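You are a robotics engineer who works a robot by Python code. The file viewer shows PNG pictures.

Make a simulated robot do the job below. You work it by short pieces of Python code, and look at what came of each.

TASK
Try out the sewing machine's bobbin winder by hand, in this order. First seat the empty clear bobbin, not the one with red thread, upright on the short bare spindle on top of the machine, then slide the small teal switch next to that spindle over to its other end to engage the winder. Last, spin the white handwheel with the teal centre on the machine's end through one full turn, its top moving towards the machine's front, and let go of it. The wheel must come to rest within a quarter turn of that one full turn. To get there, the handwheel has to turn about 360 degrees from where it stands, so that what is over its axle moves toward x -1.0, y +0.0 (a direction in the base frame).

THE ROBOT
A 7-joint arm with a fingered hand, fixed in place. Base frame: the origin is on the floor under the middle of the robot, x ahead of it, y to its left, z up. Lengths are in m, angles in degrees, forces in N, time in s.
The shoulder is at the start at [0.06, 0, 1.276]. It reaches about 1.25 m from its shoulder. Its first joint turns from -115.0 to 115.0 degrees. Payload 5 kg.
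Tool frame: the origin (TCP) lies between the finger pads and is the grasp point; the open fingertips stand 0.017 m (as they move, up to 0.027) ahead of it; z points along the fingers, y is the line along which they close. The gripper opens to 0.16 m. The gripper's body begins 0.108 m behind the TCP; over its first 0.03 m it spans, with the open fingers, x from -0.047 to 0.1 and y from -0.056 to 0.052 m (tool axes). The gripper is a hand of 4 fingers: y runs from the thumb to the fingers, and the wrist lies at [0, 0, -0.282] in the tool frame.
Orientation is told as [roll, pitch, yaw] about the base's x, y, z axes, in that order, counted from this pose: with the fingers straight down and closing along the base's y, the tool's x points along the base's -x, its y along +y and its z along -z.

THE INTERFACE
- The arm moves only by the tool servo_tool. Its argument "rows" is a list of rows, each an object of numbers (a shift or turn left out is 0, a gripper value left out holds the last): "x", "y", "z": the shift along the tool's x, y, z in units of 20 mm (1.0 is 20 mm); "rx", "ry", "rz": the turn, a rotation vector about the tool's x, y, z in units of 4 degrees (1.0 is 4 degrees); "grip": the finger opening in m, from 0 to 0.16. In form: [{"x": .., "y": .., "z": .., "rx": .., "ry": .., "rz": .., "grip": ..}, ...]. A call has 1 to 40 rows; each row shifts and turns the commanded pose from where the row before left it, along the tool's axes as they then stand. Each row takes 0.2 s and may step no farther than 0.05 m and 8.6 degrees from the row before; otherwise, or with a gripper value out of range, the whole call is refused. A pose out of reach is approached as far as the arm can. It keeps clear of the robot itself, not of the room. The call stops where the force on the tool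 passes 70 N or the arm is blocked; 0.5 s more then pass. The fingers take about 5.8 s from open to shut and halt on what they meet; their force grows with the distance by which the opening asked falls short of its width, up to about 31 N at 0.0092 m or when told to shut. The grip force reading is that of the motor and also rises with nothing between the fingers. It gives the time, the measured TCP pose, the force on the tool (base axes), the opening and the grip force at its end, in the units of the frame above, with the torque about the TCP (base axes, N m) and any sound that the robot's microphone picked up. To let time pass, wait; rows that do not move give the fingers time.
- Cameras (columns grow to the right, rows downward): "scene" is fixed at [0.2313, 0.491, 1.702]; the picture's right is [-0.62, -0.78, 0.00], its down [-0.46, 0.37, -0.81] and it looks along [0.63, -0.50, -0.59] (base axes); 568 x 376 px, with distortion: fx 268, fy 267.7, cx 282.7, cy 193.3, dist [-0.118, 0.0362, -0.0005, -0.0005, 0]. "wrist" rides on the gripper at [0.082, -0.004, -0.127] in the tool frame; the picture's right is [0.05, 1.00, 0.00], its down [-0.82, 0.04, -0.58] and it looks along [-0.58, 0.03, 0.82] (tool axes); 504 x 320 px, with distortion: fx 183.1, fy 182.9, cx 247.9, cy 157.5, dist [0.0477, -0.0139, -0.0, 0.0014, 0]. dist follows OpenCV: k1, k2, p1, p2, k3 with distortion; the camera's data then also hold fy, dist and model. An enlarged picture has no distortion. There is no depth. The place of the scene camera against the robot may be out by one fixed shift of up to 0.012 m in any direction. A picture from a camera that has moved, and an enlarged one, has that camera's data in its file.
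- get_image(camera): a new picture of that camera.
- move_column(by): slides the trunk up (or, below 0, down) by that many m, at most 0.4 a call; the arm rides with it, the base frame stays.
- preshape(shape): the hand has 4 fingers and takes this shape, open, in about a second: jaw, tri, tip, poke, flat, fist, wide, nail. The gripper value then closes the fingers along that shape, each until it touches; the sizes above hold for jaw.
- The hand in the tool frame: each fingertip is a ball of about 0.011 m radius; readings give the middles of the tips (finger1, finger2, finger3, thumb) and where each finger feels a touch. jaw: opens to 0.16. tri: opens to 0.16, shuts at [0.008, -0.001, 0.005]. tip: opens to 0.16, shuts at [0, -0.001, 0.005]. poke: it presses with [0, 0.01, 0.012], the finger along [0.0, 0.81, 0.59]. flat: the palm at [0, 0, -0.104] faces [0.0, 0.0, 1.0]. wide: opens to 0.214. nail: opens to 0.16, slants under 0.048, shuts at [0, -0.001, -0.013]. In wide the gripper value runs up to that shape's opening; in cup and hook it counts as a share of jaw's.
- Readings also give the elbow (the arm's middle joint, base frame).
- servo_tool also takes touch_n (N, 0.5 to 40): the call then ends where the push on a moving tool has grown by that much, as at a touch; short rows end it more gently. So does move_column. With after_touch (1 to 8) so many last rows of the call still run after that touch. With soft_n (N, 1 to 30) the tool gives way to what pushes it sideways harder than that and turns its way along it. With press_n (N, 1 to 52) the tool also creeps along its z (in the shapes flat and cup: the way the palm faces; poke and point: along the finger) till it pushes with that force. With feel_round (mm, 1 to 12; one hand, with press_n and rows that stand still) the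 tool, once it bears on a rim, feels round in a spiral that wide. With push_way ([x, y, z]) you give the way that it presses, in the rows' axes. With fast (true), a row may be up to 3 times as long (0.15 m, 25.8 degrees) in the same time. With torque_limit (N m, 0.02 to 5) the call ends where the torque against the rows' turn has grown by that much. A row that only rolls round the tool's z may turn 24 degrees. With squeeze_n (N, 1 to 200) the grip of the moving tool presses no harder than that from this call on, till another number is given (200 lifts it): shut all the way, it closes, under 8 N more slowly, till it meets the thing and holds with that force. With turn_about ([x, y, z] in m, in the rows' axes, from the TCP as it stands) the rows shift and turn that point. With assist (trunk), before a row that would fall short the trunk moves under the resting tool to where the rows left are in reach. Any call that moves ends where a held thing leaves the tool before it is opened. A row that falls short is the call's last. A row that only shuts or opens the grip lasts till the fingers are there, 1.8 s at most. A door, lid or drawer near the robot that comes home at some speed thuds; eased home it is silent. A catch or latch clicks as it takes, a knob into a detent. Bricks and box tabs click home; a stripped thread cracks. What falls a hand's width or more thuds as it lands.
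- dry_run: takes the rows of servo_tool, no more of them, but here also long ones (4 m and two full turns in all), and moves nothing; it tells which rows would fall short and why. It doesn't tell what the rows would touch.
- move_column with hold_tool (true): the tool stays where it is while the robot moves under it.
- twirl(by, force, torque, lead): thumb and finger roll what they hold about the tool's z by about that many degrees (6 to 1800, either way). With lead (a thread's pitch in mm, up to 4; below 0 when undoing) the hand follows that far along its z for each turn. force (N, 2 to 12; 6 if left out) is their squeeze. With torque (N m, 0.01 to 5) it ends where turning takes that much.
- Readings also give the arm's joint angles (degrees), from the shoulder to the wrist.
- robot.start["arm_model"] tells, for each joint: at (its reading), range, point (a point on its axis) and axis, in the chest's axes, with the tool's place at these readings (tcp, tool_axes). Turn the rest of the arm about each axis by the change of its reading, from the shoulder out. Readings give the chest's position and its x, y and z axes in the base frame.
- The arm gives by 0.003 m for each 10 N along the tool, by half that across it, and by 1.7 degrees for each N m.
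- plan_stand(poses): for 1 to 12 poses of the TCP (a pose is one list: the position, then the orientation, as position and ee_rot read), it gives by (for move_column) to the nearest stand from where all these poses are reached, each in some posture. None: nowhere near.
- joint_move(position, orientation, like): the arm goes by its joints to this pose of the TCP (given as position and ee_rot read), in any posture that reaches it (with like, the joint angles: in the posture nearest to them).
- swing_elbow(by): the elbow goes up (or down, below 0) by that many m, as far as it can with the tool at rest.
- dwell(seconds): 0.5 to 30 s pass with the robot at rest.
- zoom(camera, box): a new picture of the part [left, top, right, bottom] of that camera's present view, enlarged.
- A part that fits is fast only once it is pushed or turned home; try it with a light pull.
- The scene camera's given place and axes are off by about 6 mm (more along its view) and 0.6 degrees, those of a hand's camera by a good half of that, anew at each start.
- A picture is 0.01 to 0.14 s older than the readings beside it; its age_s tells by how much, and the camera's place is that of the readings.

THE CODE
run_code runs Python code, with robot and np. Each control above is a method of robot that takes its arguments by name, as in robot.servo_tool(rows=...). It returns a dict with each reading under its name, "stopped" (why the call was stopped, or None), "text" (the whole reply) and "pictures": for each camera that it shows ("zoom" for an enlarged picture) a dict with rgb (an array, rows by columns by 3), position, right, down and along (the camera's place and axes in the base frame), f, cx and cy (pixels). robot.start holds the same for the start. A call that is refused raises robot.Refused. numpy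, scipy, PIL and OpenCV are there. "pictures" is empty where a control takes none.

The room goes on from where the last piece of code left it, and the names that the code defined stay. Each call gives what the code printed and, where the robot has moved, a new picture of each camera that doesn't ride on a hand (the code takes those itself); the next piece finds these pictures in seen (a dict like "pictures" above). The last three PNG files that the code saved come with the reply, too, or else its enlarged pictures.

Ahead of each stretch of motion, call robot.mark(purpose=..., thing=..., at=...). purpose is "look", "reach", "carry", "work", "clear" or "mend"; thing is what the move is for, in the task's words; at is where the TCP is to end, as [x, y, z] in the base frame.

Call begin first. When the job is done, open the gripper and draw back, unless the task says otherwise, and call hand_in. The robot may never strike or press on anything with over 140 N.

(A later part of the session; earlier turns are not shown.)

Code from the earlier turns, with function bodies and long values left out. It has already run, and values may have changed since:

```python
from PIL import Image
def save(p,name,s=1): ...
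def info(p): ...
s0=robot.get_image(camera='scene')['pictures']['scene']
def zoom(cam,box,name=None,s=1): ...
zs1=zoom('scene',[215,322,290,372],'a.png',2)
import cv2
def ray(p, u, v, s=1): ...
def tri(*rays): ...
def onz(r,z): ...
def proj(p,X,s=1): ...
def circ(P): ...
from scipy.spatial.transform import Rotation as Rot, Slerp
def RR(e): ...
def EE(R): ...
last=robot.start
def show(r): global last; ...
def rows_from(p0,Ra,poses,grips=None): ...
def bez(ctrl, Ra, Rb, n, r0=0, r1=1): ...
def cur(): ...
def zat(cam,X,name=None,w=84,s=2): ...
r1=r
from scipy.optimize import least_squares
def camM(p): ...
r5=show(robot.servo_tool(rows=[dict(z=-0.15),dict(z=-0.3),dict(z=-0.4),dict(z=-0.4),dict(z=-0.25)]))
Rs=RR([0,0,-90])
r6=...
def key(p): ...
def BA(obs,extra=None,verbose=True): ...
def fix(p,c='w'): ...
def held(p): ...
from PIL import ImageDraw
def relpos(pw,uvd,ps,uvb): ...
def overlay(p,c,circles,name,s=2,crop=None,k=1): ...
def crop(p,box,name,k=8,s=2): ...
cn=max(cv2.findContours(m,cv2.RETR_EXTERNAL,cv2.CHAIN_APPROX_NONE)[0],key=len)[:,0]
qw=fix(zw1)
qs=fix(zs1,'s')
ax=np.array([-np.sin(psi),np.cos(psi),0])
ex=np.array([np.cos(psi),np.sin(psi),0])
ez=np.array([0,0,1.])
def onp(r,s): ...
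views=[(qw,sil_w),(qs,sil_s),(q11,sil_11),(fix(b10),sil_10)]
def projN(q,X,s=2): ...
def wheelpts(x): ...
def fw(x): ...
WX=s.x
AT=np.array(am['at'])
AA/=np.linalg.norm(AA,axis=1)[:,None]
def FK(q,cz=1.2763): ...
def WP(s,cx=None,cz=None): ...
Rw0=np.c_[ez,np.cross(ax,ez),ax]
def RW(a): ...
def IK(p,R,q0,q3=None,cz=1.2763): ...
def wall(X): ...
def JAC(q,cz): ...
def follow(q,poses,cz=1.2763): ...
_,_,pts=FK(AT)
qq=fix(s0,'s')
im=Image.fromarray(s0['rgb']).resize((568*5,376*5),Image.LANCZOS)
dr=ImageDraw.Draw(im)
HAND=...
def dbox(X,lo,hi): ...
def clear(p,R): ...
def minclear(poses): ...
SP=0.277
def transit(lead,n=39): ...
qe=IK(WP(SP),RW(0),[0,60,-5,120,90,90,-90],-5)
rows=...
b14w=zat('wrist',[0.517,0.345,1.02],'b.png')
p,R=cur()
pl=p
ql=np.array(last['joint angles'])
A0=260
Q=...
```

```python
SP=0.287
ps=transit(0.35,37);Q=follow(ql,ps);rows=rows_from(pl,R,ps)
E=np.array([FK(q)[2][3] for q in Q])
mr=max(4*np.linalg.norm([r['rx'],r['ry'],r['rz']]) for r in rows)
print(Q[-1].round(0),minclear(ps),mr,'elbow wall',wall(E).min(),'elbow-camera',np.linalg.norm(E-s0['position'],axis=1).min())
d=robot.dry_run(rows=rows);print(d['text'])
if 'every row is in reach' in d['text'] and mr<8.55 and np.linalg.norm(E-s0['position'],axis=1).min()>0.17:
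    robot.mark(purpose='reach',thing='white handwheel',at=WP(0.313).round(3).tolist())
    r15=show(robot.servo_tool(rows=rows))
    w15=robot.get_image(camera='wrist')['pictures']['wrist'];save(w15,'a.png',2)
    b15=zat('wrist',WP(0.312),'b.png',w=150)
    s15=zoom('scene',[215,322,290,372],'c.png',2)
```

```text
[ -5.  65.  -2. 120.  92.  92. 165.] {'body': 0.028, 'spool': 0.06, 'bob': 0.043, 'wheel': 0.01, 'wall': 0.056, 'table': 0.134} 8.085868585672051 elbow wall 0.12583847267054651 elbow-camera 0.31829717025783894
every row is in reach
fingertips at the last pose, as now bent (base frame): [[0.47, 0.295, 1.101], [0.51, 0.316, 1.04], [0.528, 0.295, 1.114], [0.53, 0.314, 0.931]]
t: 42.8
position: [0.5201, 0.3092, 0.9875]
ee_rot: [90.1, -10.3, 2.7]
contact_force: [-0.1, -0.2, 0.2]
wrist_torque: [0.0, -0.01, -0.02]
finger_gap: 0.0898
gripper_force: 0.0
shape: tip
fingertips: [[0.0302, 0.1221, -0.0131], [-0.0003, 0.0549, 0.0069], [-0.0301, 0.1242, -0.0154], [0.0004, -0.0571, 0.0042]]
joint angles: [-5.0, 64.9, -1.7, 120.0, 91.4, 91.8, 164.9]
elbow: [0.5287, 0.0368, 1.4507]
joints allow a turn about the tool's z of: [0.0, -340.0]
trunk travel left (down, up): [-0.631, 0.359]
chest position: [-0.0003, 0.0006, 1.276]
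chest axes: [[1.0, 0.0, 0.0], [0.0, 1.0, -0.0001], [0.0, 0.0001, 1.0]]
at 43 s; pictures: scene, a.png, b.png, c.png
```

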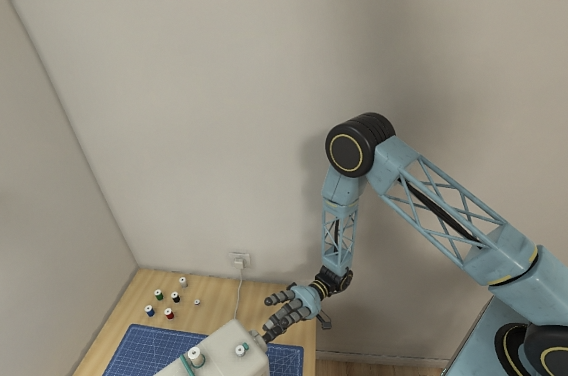

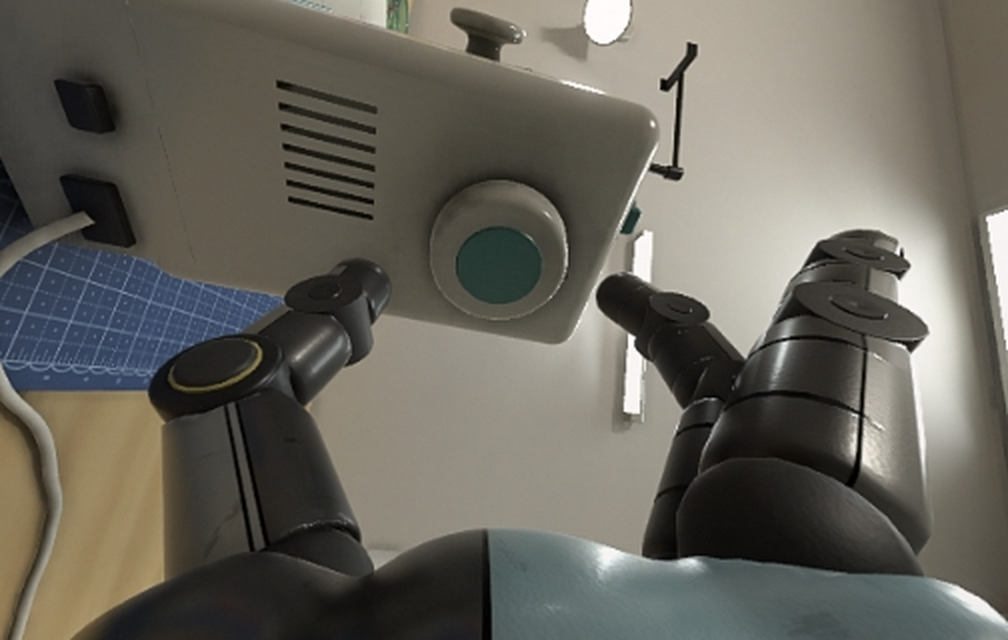

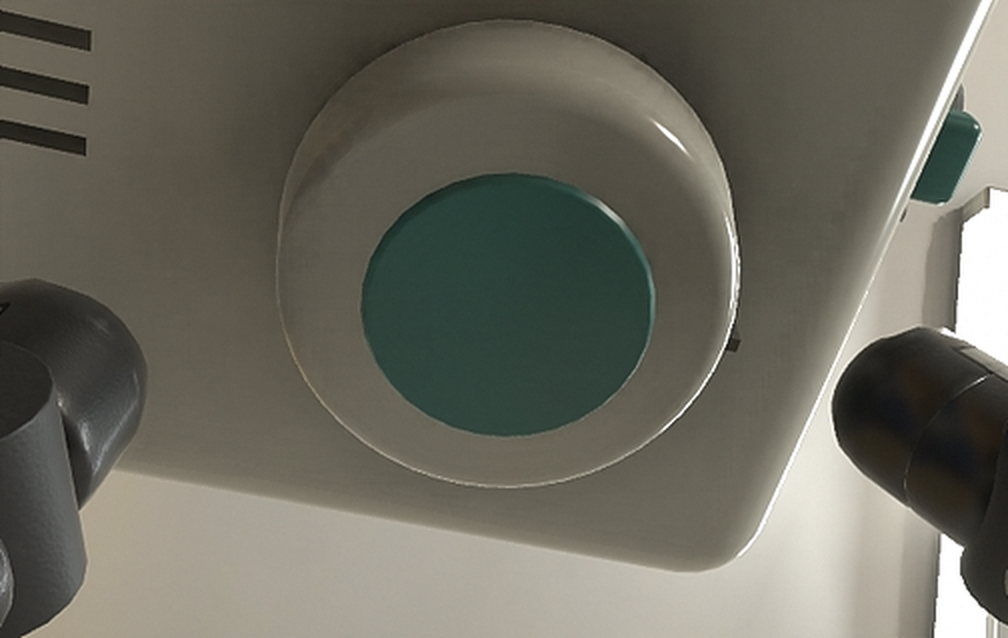

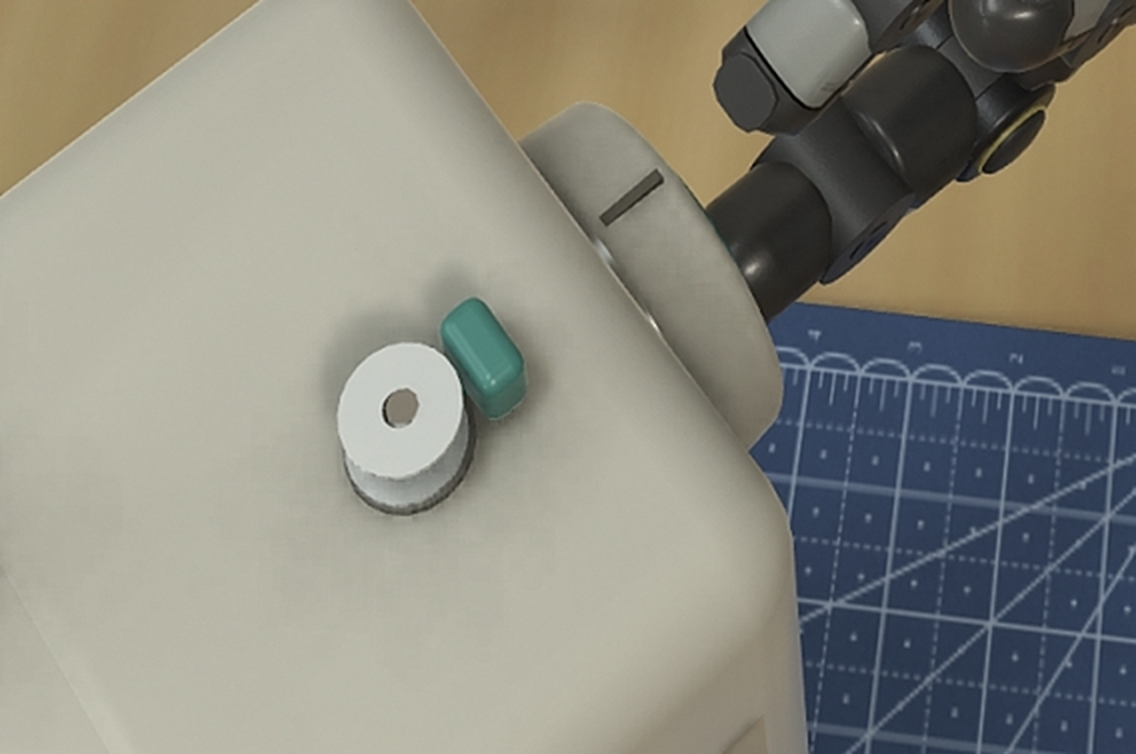

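```python
q15=fix(b15)
rgb=b15['rgb'].astype(float)
m=((rgb[...,1]-rgb[...,0])>12).astype(np.uint8);m[:,350:]=0
cn2=max(cv2.findContours(m,cv2.RETR_EXTERNAL,cv2.CHAIN_APPROX_NONE)[0],key=len)[:,0]
for s_ in (0.307,0.308,0.309,0.310,0.311,0.312):
    print(s_,circ([onp(ray(q15,u,v),s_) for u,v in cn2[::6]])[:2],circ([onp(ray(qw,u,v),s_) for u,v in cn[::6]])[:2])
views.append((q15,[(510,19),(400,47),(320,115),(282,200),(277,280),(300,370),(380,455),(500,487),(620,460),(700,385),(739,280),(725,180),(680,100),(600,38)]))
views.append((fix(b14w),[(250,314),(300,355),(400,391),(520,404),(620,392),(690,362),(722,335)]))
s=least_squares(fw,WX,x_scale=0.001,diff_step=1e-5);print(s.x.round(4),s.fun.round(1))
X,e=tri(ray(qs,660,176,2),ray(qw,306,385,2),ray(fix(b14w),498,401,2),ray(q15,738,347,2));print('mark outer',X@ex,X@ax,X[2],e)
# vent slot ends give the end wall
for a,b in (((253,124),(377,109)),((180,121),(277,84)),((124,307),(289,199))):
    X,e=tri(ray(qw,*a,2),ray(fix(w15),*b,2));print('vent',X@ex,X@ax,X[2],e)
p,R=cur();print('tcp',p@ex,p@ax,p[2],R[:,2],ax)
pc=w15['position']-R@np.array([0.0824,-0.0043,-0.1268]);print('tcp by cam',pc@ex,pc@ax,pc[2])
pf=FK(last['joint angles'])[0];print('tcp by fk',pf@ex,pf@ax,pf[2])
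```

```text
0.307 (array([0.5286, 0.9888]), np.float64(0.01969)) (array([0.5311, 0.9921]), np.float64(0.02027))
0.308 (array([0.5291, 0.989 ]), np.float64(0.01982)) (array([0.5314, 0.9903]), np.float64(0.02033))
0.309 (array([0.5297, 0.9891]), np.float64(0.01995)) (array([0.5317, 0.9885]), np.float64(0.0204))
0.31 (array([0.5302, 0.9892]), np.float64(0.02008)) (array([0.5319, 0.9868]), np.float64(0.02047))
0.311 (array([0.5307, 0.9894]), np.float64(0.02021)) (array([0.5322, 0.985 ]), np.float64(0.02054))
0.312 (array([0.5312, 0.9895]), np.float64(0.02034)) (array([0.5324, 0.9832]), np.float64(0.0206))
[0.5314 0.989  0.3112 0.033  0.3336 0.0348] [-0.3 -0.9 -0.1  0.6  0.2 -0.4  0.1  0.3  0.9  1.2  0.9  0.8  0.8  0.4
  0.1 -0.1 -0.1 -0.1 -0.4 -0.3 -0.  -0.4 -0.1  0.5 -0.4  0.3  1.4  1.
 -0.4 -0.8 -0.7 -0.6 -0.4 -0.2 -0.   0.   0.1 -0.  -0.1 -0.1  0.5 -0.1
 -0.6 -0.6 -0.7 -1.1 -1.  -1.2 -0.8 -1.   0.3  0.  -0.1  0.5 -0.1  0.3
  0.4  0.6  0.7  0.6  0.7]
mark outer 0.531307568922097 0.31412366546647086 1.0235 [0.0007, 0.001, 0.0008, 0.0011]
vent 0.48220531612784595 0.3334839023072091 0.9253 [0.0004, 0.0004]
vent 0.4831956404719548 0.3332404732755273 0.8866 [0.0006, 0.0006]
vent 0.5306595746433481 0.33367053486836507 0.8863 [0.0011, 0.0011]
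tcp 0.5330920946180862 0.2862192667443991 0.9875 [-0.0474181   0.99887365  0.0017172 ] [-0.04361939  0.99904822  0.        ]
tcp by cam 0.5333082756786078 0.2865426299077559 0.9878817430175938
tcp by fk 0.5327669318745388 0.2864906198737142 0.9871189818443639
at 43 s; pictures: none, as the robot has not moved
```

```python
WX=s.x.copy();WX[0]=0.5311
p,R=cur()
dl=ex*(0.5311-0.533)+ez*(0.989-0.9875)
tgt=p+dl+ax*(0.3122-0.2864)
poses=bez([p,p+dl+ax*0.008,tgt],R,RW(263),7)
r16=show(robot.servo_tool(rows=rows_from(p,R,poses,0.08),touch_n=3))
b16=zat('wrist',WP(0.315),'b.png',w=150)
s16=zoom('scene',[215,322,290,372],'c.png',2)
p,R=cur();print('tcp',p@ex,p@ax,p[2],R[:,2])
pc=b16['position']-R@np.array([0.0824,-0.0043,-0.1268]);print('tcp by cam',pc@ex,pc@ax,pc[2])
pf=FK(last['joint angles'])[0];print('tcp by fk',pf@ex,pf@ax,pf[2])
```

```text
t: 44.5
position: [0.5189, 0.3358, 0.9886]
ee_rot: [89.9, -6.9, 2.5]
contact_force: [-0.4, -0.1, 0.7]
wrist_torque: [-0.03, 0.02, 0.01]
finger_gap: 0.08
gripper_force: 0.0
shape: tip
fingertips: [[0.0296, 0.1247, -0.0152], [-0.0003, 0.0503, 0.0069], [-0.0295, 0.1251, -0.0146], [0.0002, -0.0532, 0.0036]]
joint angles: [-6.2, 64.6, 0.3, 120.3, 93.9, 90.0, 168.2]
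elbow: [0.5278, 0.0499, 1.4523]
joints allow a turn about the tool's z of: [0.0, -340.0]
trunk travel left (down, up): [-0.631, 0.359]
chest position: [-0.0001, 0.0006, 1.276]
chest axes: [[1.0, 0.0, -0.0001], [0.0, 1.0, -0.0001], [0.0001, 0.0001, 1.0]]
tcp 0.5330535124561059 0.312846292703315 0.9886 [-0.04340984  0.99905585 -0.00173269]
tcp by cam 0.532433921836725 0.3123062563609614 0.9880484208071786
tcp by fk 0.5320657991981049 0.31251707678794627 0.9884296328686742
at 45 s; pictures: scene, b.png, c.png
```

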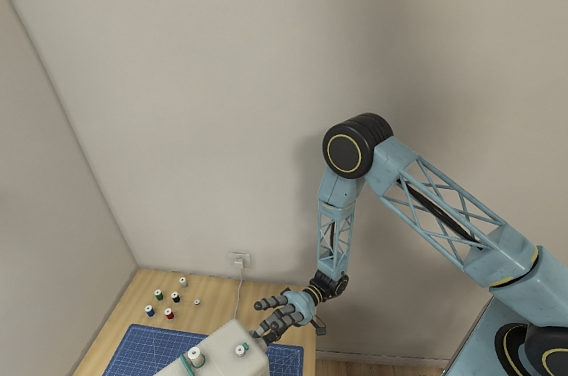

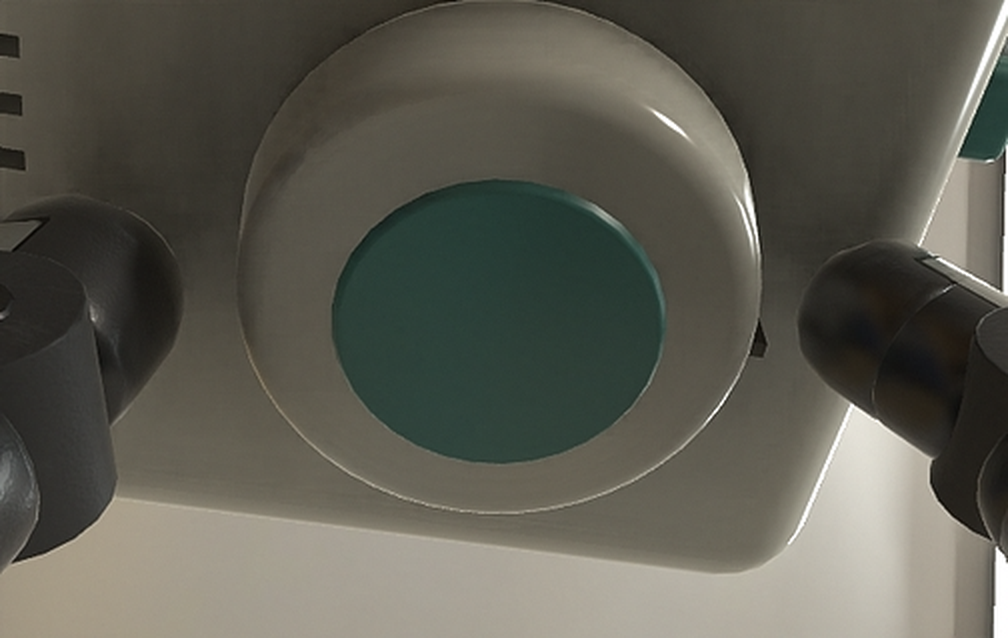

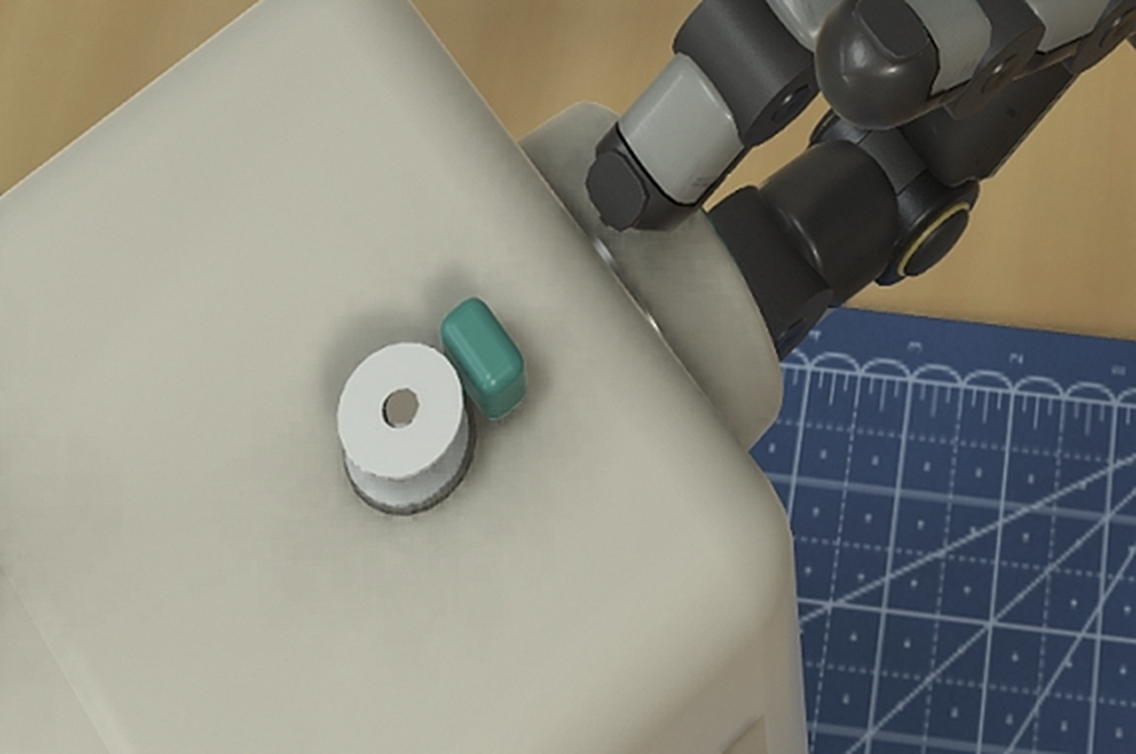

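```python
r17=show(robot.servo_tool(rows=[dict(x=0.05,y=0.025,grip=0.074),dict(grip=0.055)],squeeze_n=12))
b17=zat('wrist',WP(0.315),'a.png',w=150)
def wang(r):
    M=Rw0.T@RR(r['ee_rot']);return np.degrees(np.arctan2(M[1,0],M[0,0]))
if 0.06<r17['finger_gap']<0.072 and np.linalg.norm(r17['contact_force'])<8:
    robot.mark(purpose='work',thing='white handwheel',at=WP(0.3125).round(3).tolist())
    r18=show(robot.servo_tool(rows=[dict(rz=-a/4) for a in (4,8,12,14,14,14,12,8,4)],torque_limit=0.6))
    b18=zat('wrist',WP(0.315),'b.png',w=150)
    s18=zoom('scene',[215,322,290,372],'c.png',2)
    print(wang(r17),wang(r18))
```

```text
t: 46.2
position: [0.5171, 0.3362, 0.9874]
ee_rot: [89.9, -7.0, 2.5]
contact_force: [-0.4, 0.5, 0.3]
wrist_torque: [0.02, -0.01, 0.02]
finger_gap: 0.0582
gripper_force: 11.1
shape: tip
fingertips: [[0.0304, 0.1132, -0.0068], [-0.0001, 0.0393, 0.0054], [-0.0294, 0.1101, -0.0041], [-0.0006, -0.0415, 0.0044]]
touch: [-, [0.0003, 0.0321, 0.0079], -, [0.0003, -0.0324, 0.0067]]
joint angles: [-6.2, 64.6, 0.3, 120.4, 93.9, 90.0, 168.0]
elbow: [0.5278, 0.0499, 1.4523]
joints allow a turn about the tool's z of: [0.0, -340.0]
trunk travel left (down, up): [-0.631, 0.359]
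chest position: [-0.0002, 0.0006, 1.276]
chest axes: [[1.0, 0.0, -0.0001], [0.0, 1.0, -0.0002], [0.0001, 0.0002, 1.0]]
at 46 s; pictures: scene, a.png
```

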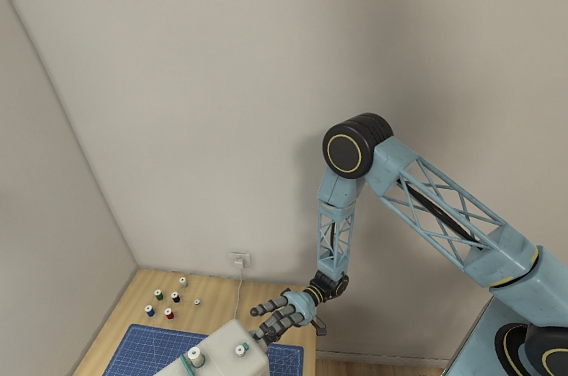

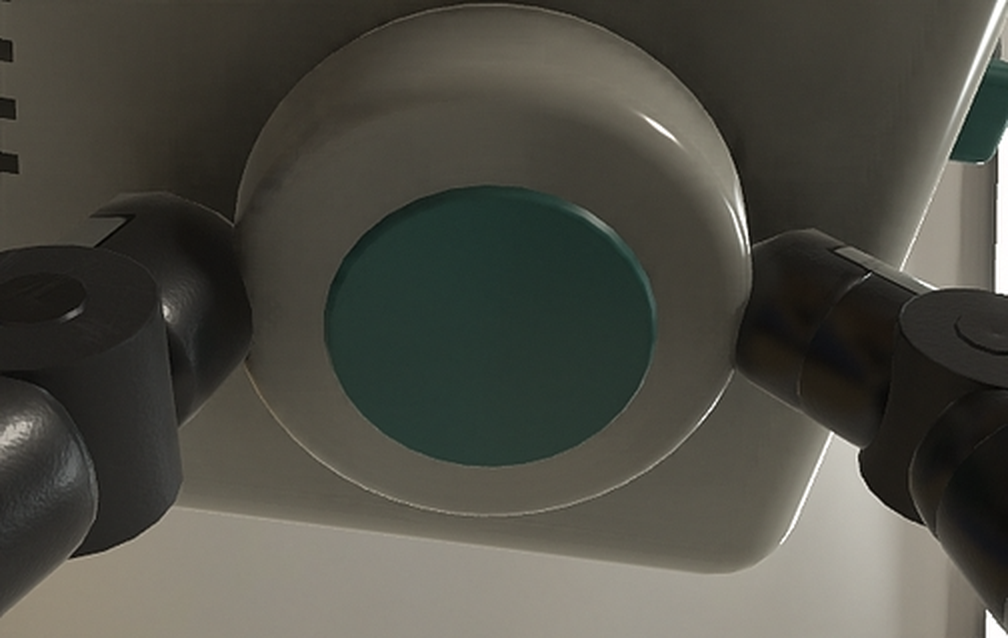

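```python
robot.mark(purpose='work',thing='white handwheel',at=WP(0.3125).round(3).tolist())
r18=show(robot.servo_tool(rows=[dict(rz=-a/4) for a in (4,9,14,16,17,17,16,14,9,4)],torque_limit=0.6))
b18=zat('wrist',WP(0.315),'b.png',w=150)
s18=zoom('scene',[215,322,290,372],'c.png',2)
print(wang(r17),wang(r18))
```

```text
t: 48.7
position: [0.5169, 0.336, 0.9876]
ee_rot: [-89.9, -53.2, -177.6]
contact_force: [-0.3, 0.6, 0.2]
wrist_torque: [0.02, 0.06, -0.02]
finger_gap: 0.0577
gripper_force: 10.0
shape: tip
fingertips: [[0.03, 0.094, 0.004], [-0.0001, 0.0393, 0.0054], [-0.0302, 0.1032, 0.0016], [0.0007, -0.042, 0.0041]]
touch: [-, [0.0, 0.0325, 0.0082], -, [-0.0006, -0.0323, 0.0073]]
joint angles: [-9.6, 64.7, -3.2, 120.4, 95.5, 93.3, 48.5]
elbow: [0.5252, 0.0734, 1.4483]
joints allow a turn about the tool's z of: [120.0, -220.0]
trunk travel left (down, up): [-0.631, 0.359]
chest position: [-0.0002, 0.0007, 1.2764]
chest axes: [[1.0, 0.0, -0.0001], [0.0, 1.0, -0.0002], [0.0001, 0.0002, 1.0]]
-97.0 143.20004185798078
at 49 s; pictures: scene, b.png, c.png
```

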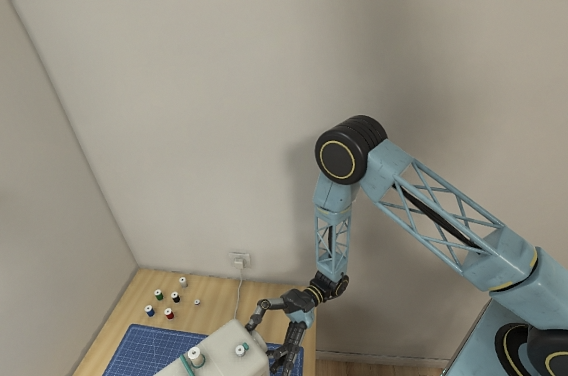

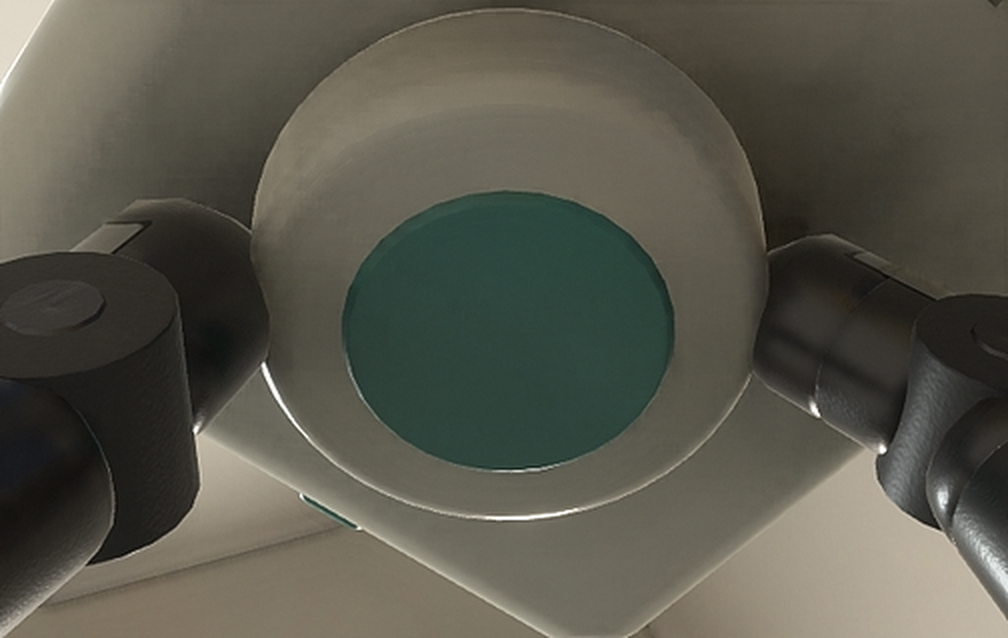

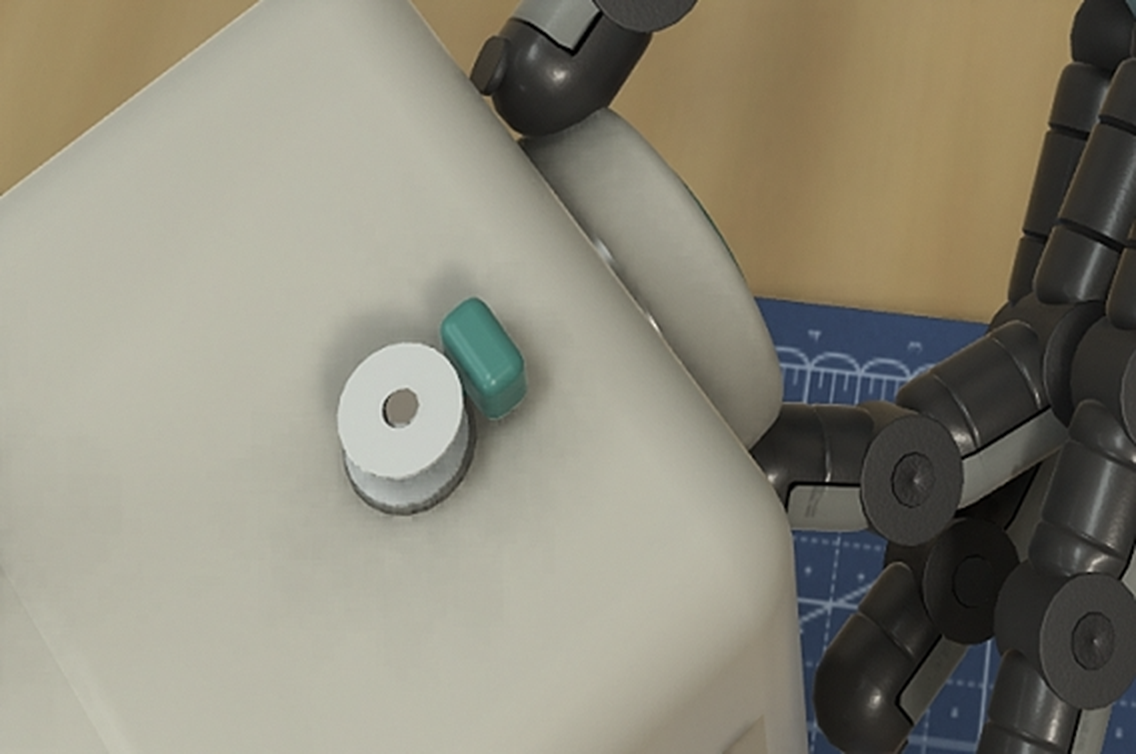

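```python
st=(4,9,14,17,18,18,18,18,18,18,18,17,14,10,6)
print(sum(st))
r19=show(robot.servo_tool(rows=[dict(rz=-a/4) for a in st],torque_limit=0.6))
b19=zat('wrist',WP(0.315),'b.png',w=150)
s19=zoom('scene',[215,322,290,372],'c.png',2)
print(wang(r17),wang(r19),(wang(r17)-wang(r19))%360)
```

```text
217
t: 52.2
position: [0.5171, 0.3359, 0.9877]
ee_rot: [90.0, 15.8, 2.4]
contact_force: [-0.3, 0.2, -0.4]
wrist_torque: [0.0, 0.05, 0.02]
finger_gap: 0.0577
gripper_force: 9.8
shape: tip
fingertips: [[0.03, 0.094, 0.004], [-0.0001, 0.0393, 0.0054], [-0.0302, 0.1032, 0.0016], [0.0007, -0.042, 0.0041]]
touch: [-, [-0.0001, 0.032, 0.0082], -, [-0.0005, -0.0325, 0.0059]]
joint angles: [-14.8, 65.1, -8.5, 120.5, 98.1, 98.4, -168.3]
elbow: [0.5161, 0.1126, 1.446]
joints allow a turn about the tool's z of: [340.0, 0.0]
trunk travel left (down, up): [-0.631, 0.359]
chest position: [0.0002, 0.0011, 1.2764]
chest axes: [[1.0, 0.0, -0.0003], [0.0, 1.0, -0.0001], [0.0003, 0.0001, 1.0]]
-97.0 -74.19997713677533 337.1999771367753
at 52 s; pictures: scene, b.png, c.png
```

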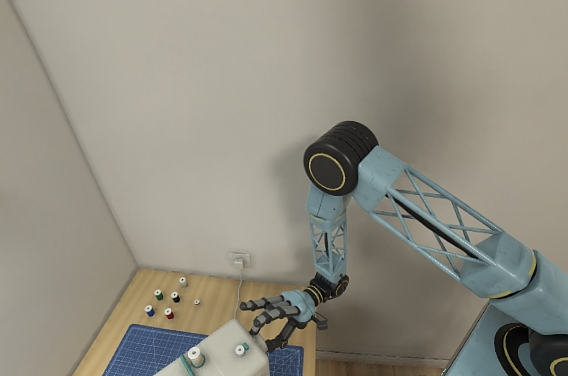

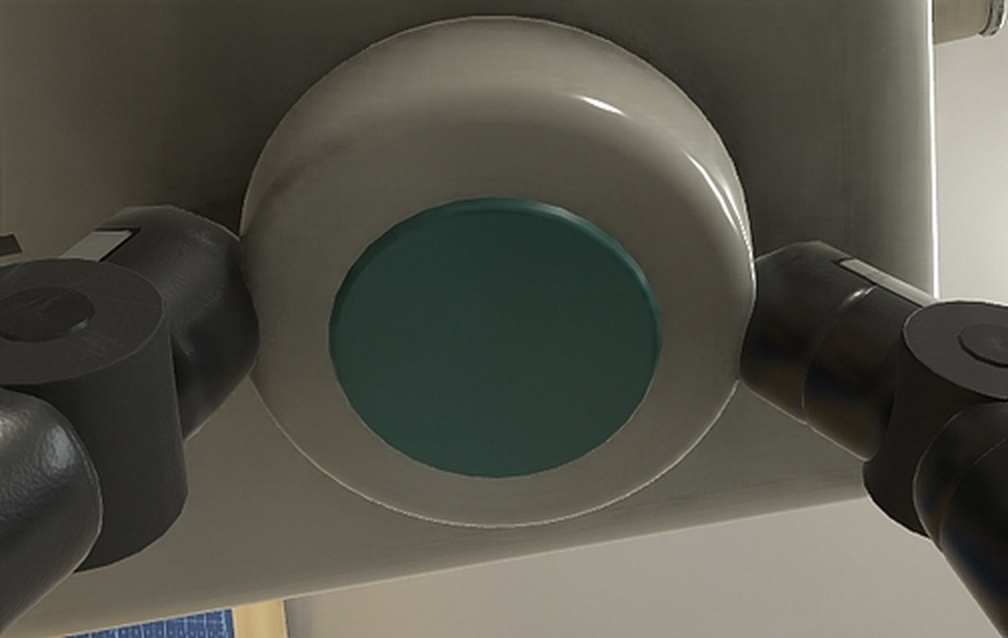

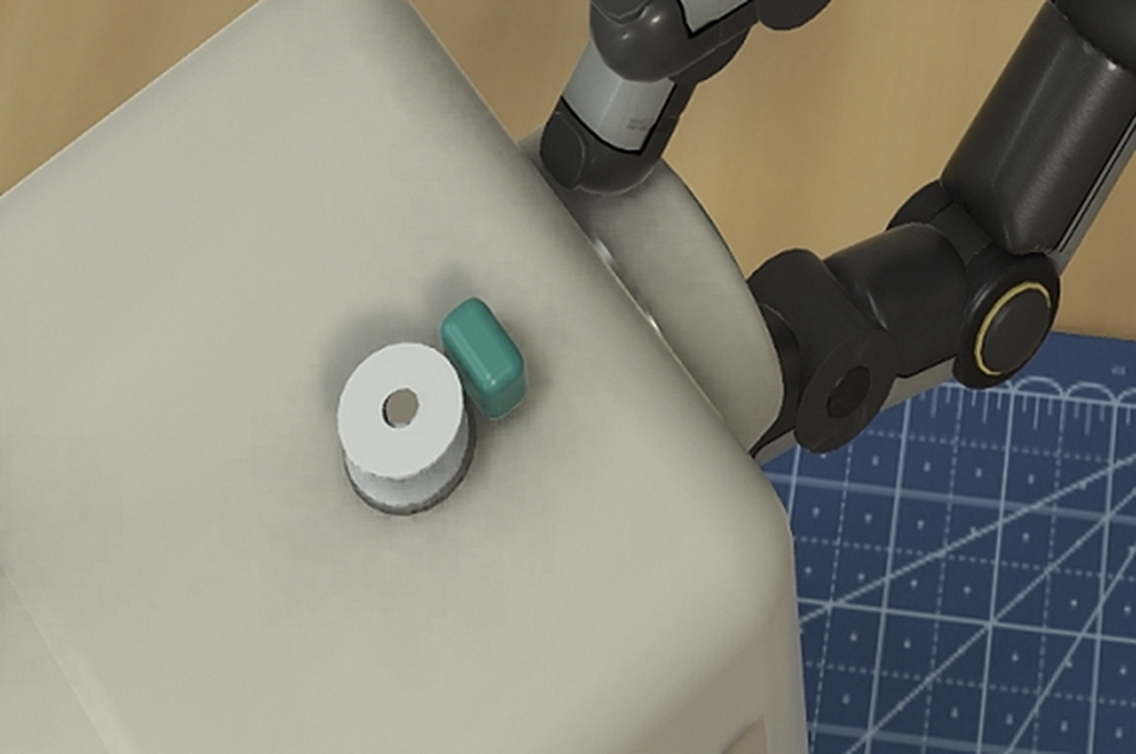

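```python
try:
    r20=show(robot.twirl(by=-24,force=8))
except robot.Refused as e:
    print('refused',e)
b20=zat('wrist',WP(0.315),'b.png',w=150)
s20=zoom('scene',[215,322,290,372],'c.png',2)
```

```text
t: 62.1
position: [0.5174, 0.3358, 0.9876]
ee_rot: [89.8, 53.0, 2.1]
contact_force: [-0.6, -0.1, -0.3]
mean force: [-0.56, -0.08, 0.16]
wrist_torque: [-0.01, 0.04, 0.04]
finger_gap: 0.0734
gripper_force: 0.0
shape: tip
fingertips: [[0.03, 0.1199, -0.0115], [0.0001, 0.047, 0.0063], [-0.0298, 0.1234, -0.0151], [0.0001, -0.0501, 0.0045]]
joint angles: [-3.6, 64.6, 3.0, 120.6, 92.9, 87.5, -132.3]
elbow: [0.5291, 0.0359, 1.4536]
trunk travel left (down, up): [-0.63, 0.36]
chest position: [-0.0001, 0.001, 1.2768]
chest axes: [[1.0, 0.0, -0.0001], [0.0, 1.0, -0.0001], [0.0001, 0.0001, 1.0]]
fingers rolled: -24.0
strokes: 1
at 62 s; pictures: scene, b.png, c.png
```

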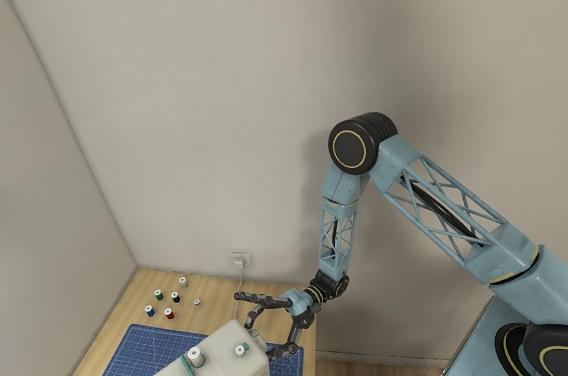

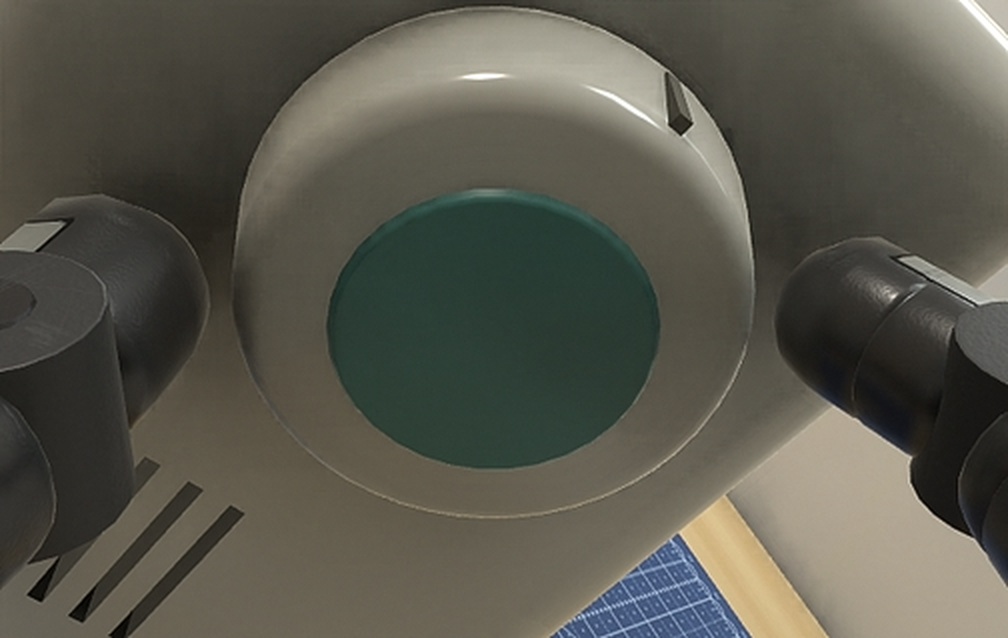

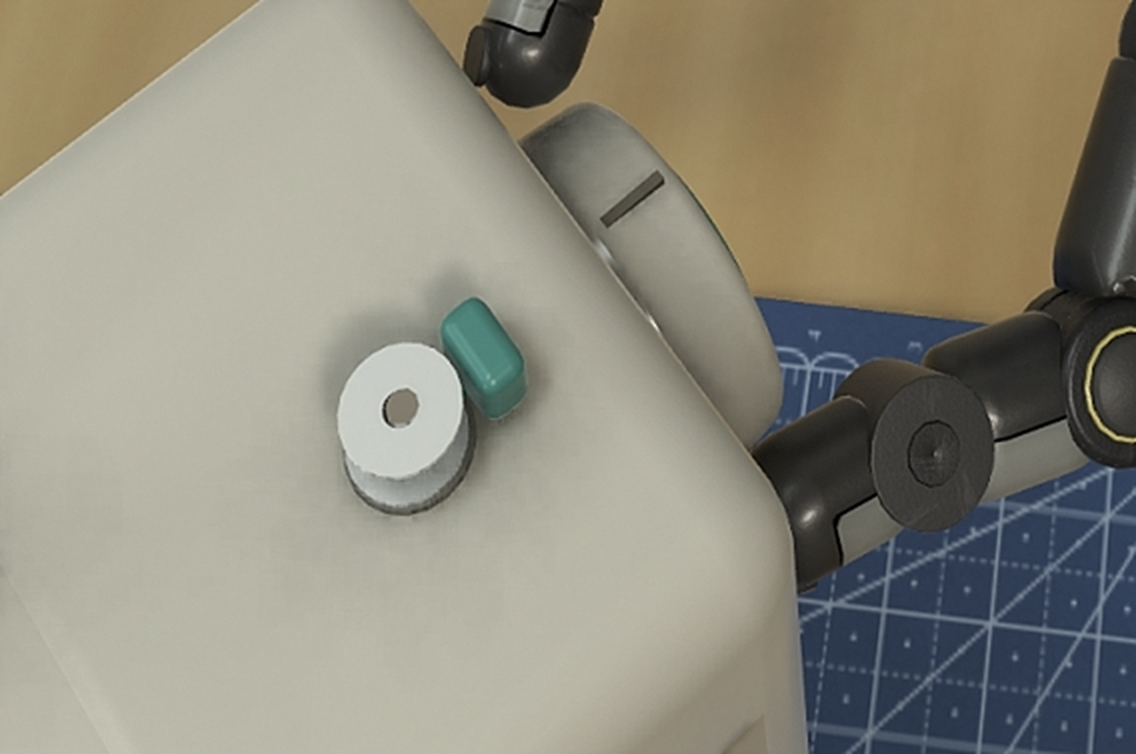

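```python
p,R=cur();ql=np.array(last['joint angles'])
for end,yaw in (([0.46,0.26,1.03],0),([0.46,0.26,1.08],0),([0.47,0.255,1.10],-8)):
    ps=bez([p,p-ax*0.055,p-ax*0.06+[-0.02,0,0.01],end],R,Rot.from_euler('z',yaw,degrees=True).as_matrix()@R,12,0.3,1)
    Q=follow(ql,ps)
    print(Q[-1].round(0),[round(float(wall(FK(q)[2][3])),3) for q in Q],minclear(ps),clear(*ps[-1]))
    print([(R.T@(q-p)).round(3).tolist() for q,_ in ps[:6]])
```

```text
[   1.   60.   -2.  131.   85.   91. -137.] [0.118, 0.115, 0.112, 0.107, 0.103, 0.1, 0.099, 0.099, 0.1, 0.1, 0.101, 0.101] {'body': 0.005, 'spool': 0.115, 'bob': 0.049, 'wheel': 0.005, 'wall': 0.049, 'table': 0.165} {'body': 0.076, 'spool': 0.188, 'bob': 0.095, 'wheel': 0.061, 'wall': 0.064, 'table': 0.207}
[[0.0, -0.0, -0.003], [0.0, -0.0, -0.01], [0.001, -0.0, -0.02], [0.004, -0.002, -0.032], [0.009, -0.004, -0.044], [0.018, -0.007, -0.053]]
[   1.   53.   -2.  134.   85.   91. -134.] [0.118, 0.114, 0.11, 0.104, 0.102, 0.103, 0.106, 0.109, 0.114, 0.117, 0.12, 0.121] {'body': 0.006, 'spool': 0.116, 'bob': 0.05, 'wheel': 0.006, 'wall': 0.049, 'table': 0.165} {'body': 0.078, 'spool': 0.188, 'bob': 0.104, 'wheel': 0.091, 'wall': 0.064, 'table': 0.257}
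[[0.0, -0.0, -0.004], [0.0, -0.0, -0.013], [0.002, -0.001, -0.025], [0.009, -0.002, -0.041], [0.021, -0.003, -0.052], [0.036, -0.002, -0.059]]
[   3.   50.   -1.  139.   92.   91. -136.] [0.118, 0.114, 0.109, 0.104, 0.102, 0.103, 0.105, 0.109, 0.114, 0.118, 0.121, 0.123] {'body': 0.007, 'spool': 0.116, 'bob': 0.05, 'wheel': 0.006, 'wall': 0.05, 'table': 0.165} {'body': 0.076, 'spool': 0.2, 'bob': 0.113, 'wheel': 0.092, 'wall': 0.082, 'table': 0.277}
[[0.0, -0.0, -0.005], [0.0, -0.0, -0.014], [0.003, -0.001, -0.027], [0.011, -0.001, -0.044], [0.026, 0.0, -0.055], [0.043, 0.003, -0.061]]
at 62 s; pictures: none, as the robot has not moved
```

```python
tx=R[:,0]
end=p-ax*0.075+tx*0.12
ps=bez([p,p-ax*0.03+tx*0.008,p-ax*0.05+tx*0.05,end],R,R,12)
Q=follow(ql,ps);ew=min(float(wall(FK(q)[2][3])) for q in Q);mc=minclear(ps);print(Q[-1].round(0),ew,mc,clear(*ps[-1]))
if ew>0.103 and min(mc.values())>0.002:
    robot.mark(purpose='clear',thing='white handwheel',at=end.round(3).tolist())
    r21=show(robot.servo_tool(rows=rows_from(p,R,ps,0.13)))
    s21=zoom('scene',[215,322,290,372],'a.png',2)
    z21=zoom('scene',[130,262,300,376],'b.png',2)
    w21=robot.get_image(camera='wrist')['pictures']['wrist']
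    b21=zat('wrist',[0.495,0.395,1.06],'c.png')
```

```text
[   1.   52.   -2.  136.   85.   91. -135.] 0.11139888427956382 {'body': 0.006, 'spool': 0.115, 'bob': 0.049, 'wheel': 0.006, 'wall': 0.063, 'table': 0.166} {'body': 0.083, 'spool': 0.19, 'bob': 0.107, 'wheel': 0.101, 'wall': 0.071, 'table': 0.26}
t: 64.9
position: [0.4483, 0.2577, 1.0846]
ee_rot: [89.8, 53.1, 2.0]
contact_force: [0.3, -0.1, -0.3]
wrist_torque: [-0.04, 0.02, 0.0]
finger_gap: 0.1286
gripper_force: 0.0
shape: tip
fingertips: [[0.0302, 0.1238, -0.0125], [0.0006, 0.076, 0.0058], [-0.0297, 0.1253, -0.0151], [0.0005, -0.0781, 0.0048]]
joint angles: [1.6, 52.3, -2.0, 135.9, 84.9, 90.7, -135.3]
elbow: [0.4796, -0.014, 1.5472]
joints allow a turn about the tool's z of: [300.0, -40.0]
trunk travel left (down, up): [-0.63, 0.36]
chest position: [-0.0001, 0.0009, 1.2766]
chest axes: [[1.0, 0.0, -0.0001], [0.0, 1.0, 0.0], [0.0001, 0.0, 1.0]]
at 65 s; pictures: scene, a.png, b.png, c.png
```

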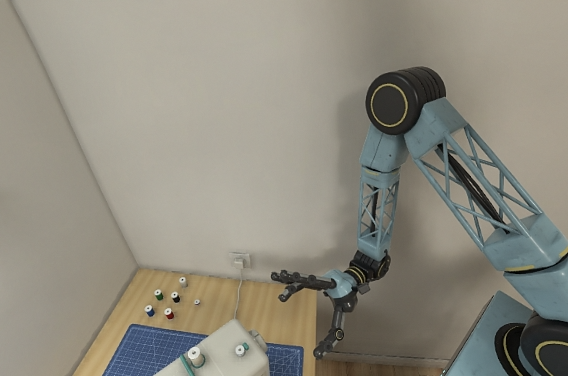

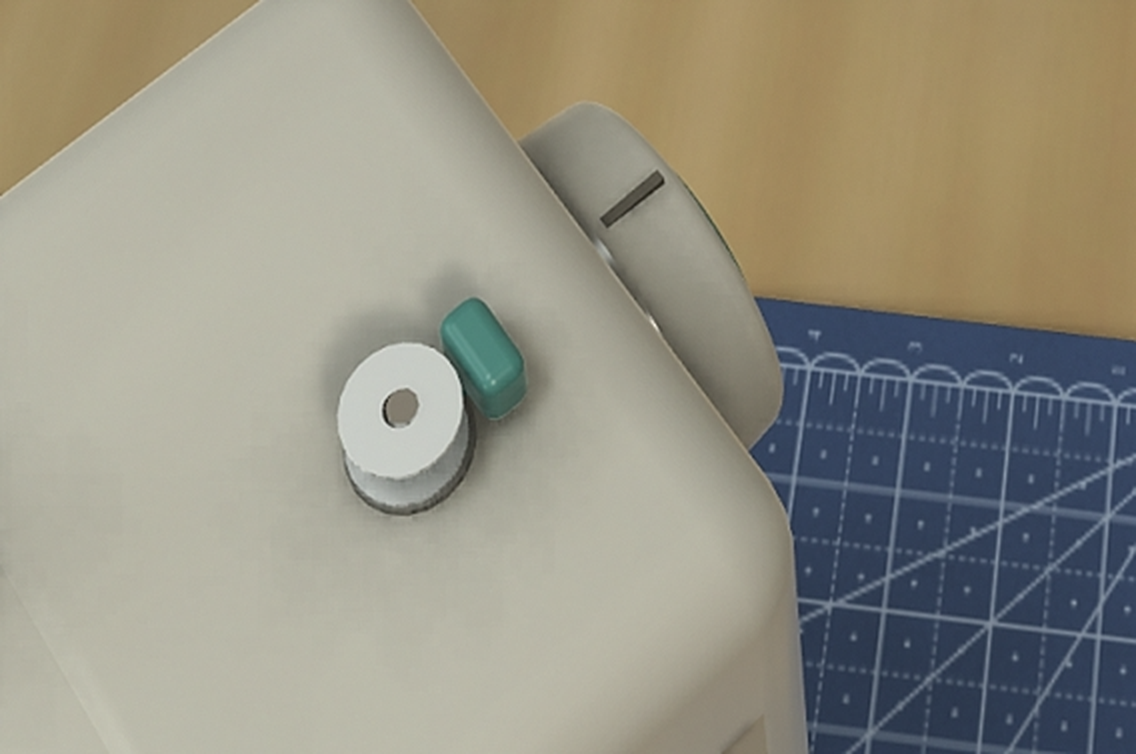

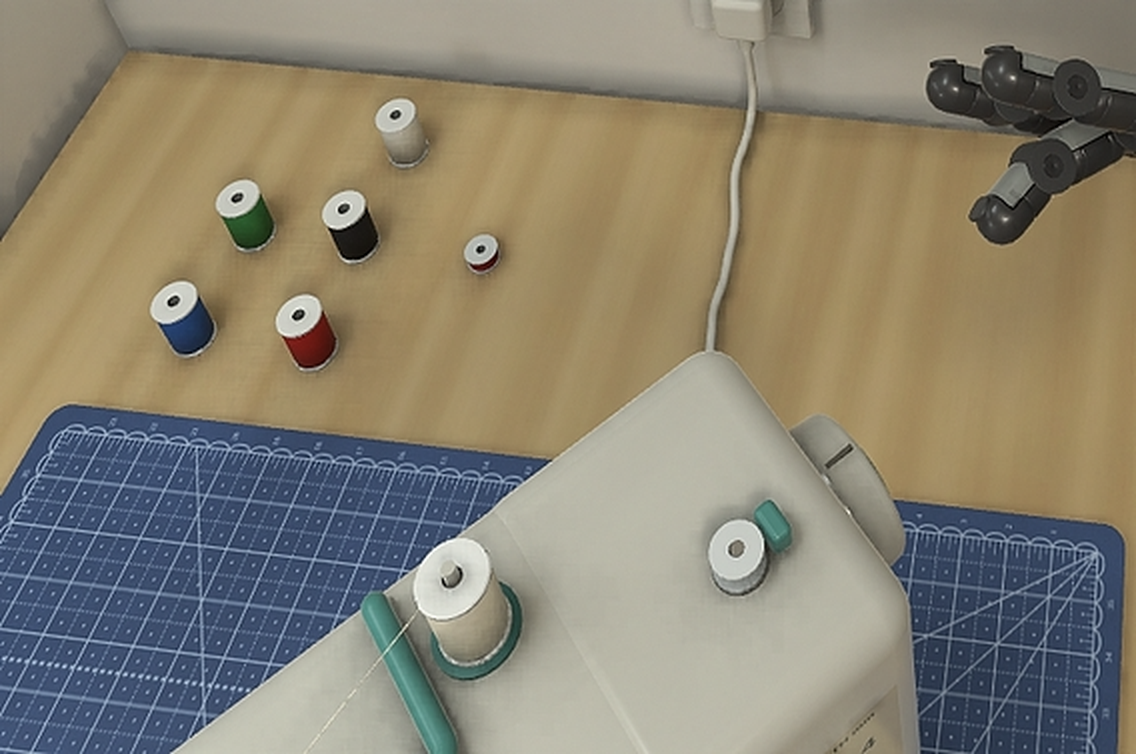

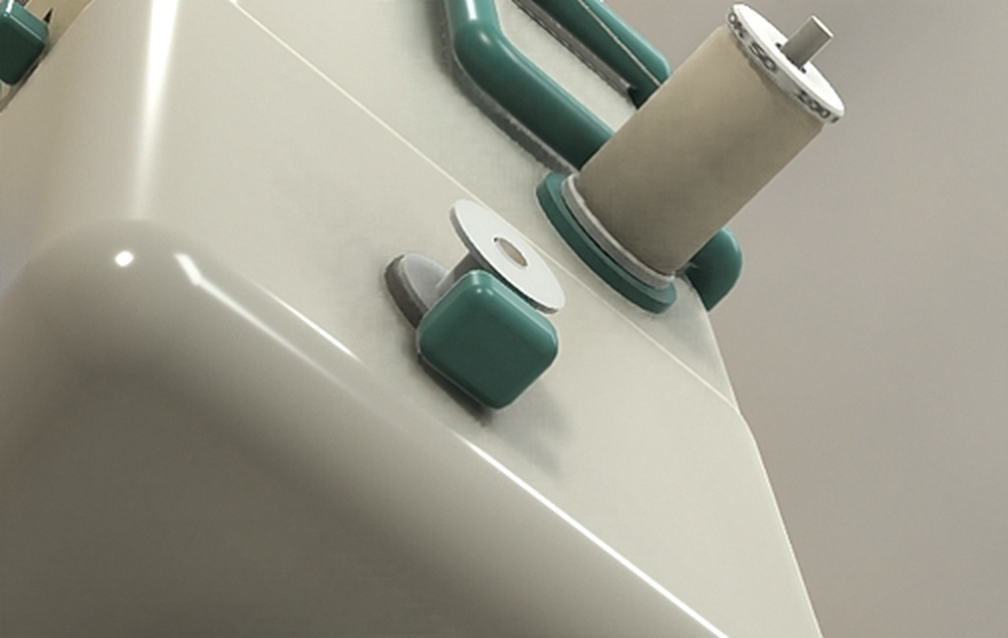

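```python
b22=zat('wrist',[0.495,0.400,1.06],'a.png',w=30)
def sh(a,b,box):
    l,t,r_,bo=[v//2 for v in box]
    A=cv2.cvtColor(a['rgb'],cv2.COLOR_RGB2GRAY).astype(np.float32);Bm=cv2.cvtColor(b['rgb'],cv2.COLOR_RGB2GRAY).astype(np.float32)
    W=np.eye(2,3,dtype=np.float32);cv2.findTransformECC(A[t:bo,l:r_],Bm[t:bo,l:r_],W,cv2.MOTION_TRANSLATION);return W[:,2]*0.33
print('bobbin shift mm',sh(s15,s21,(325,330,440,525)),'switch',sh(s15,s21,(462,285,540,430)),'mark vs start',sh(zs1,s21,(596,160,672,232)))
```

```text
bobbin shift mm [0.01083042 0.00417599] switch [-0.02710312 -0.00902331] mark vs start [0.13350253 0.26134205]
at 65 s; pictures: a.png
```

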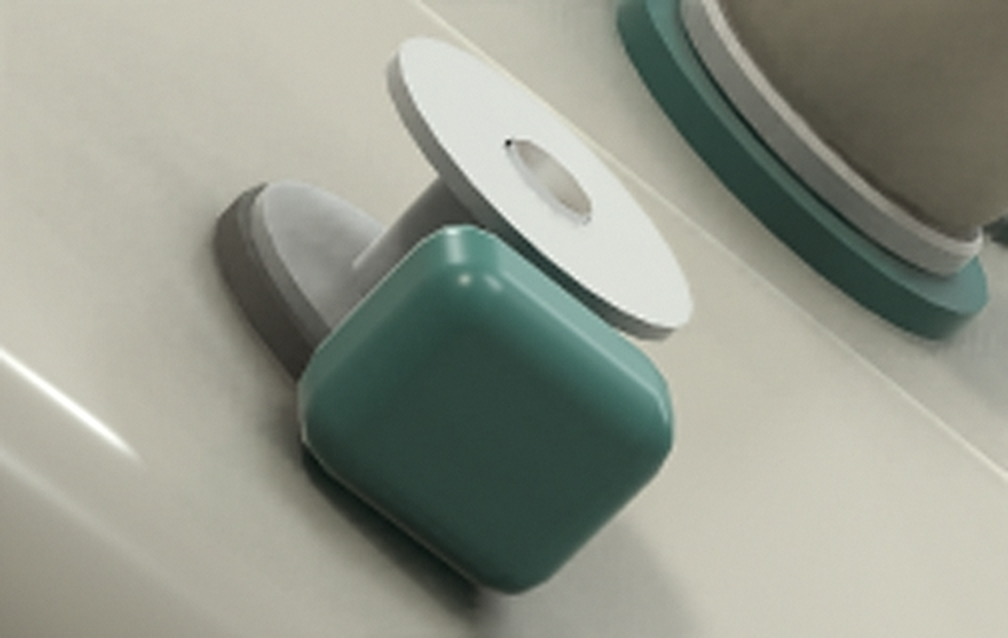

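Request:
hand_in()

```text
Handed in.
```

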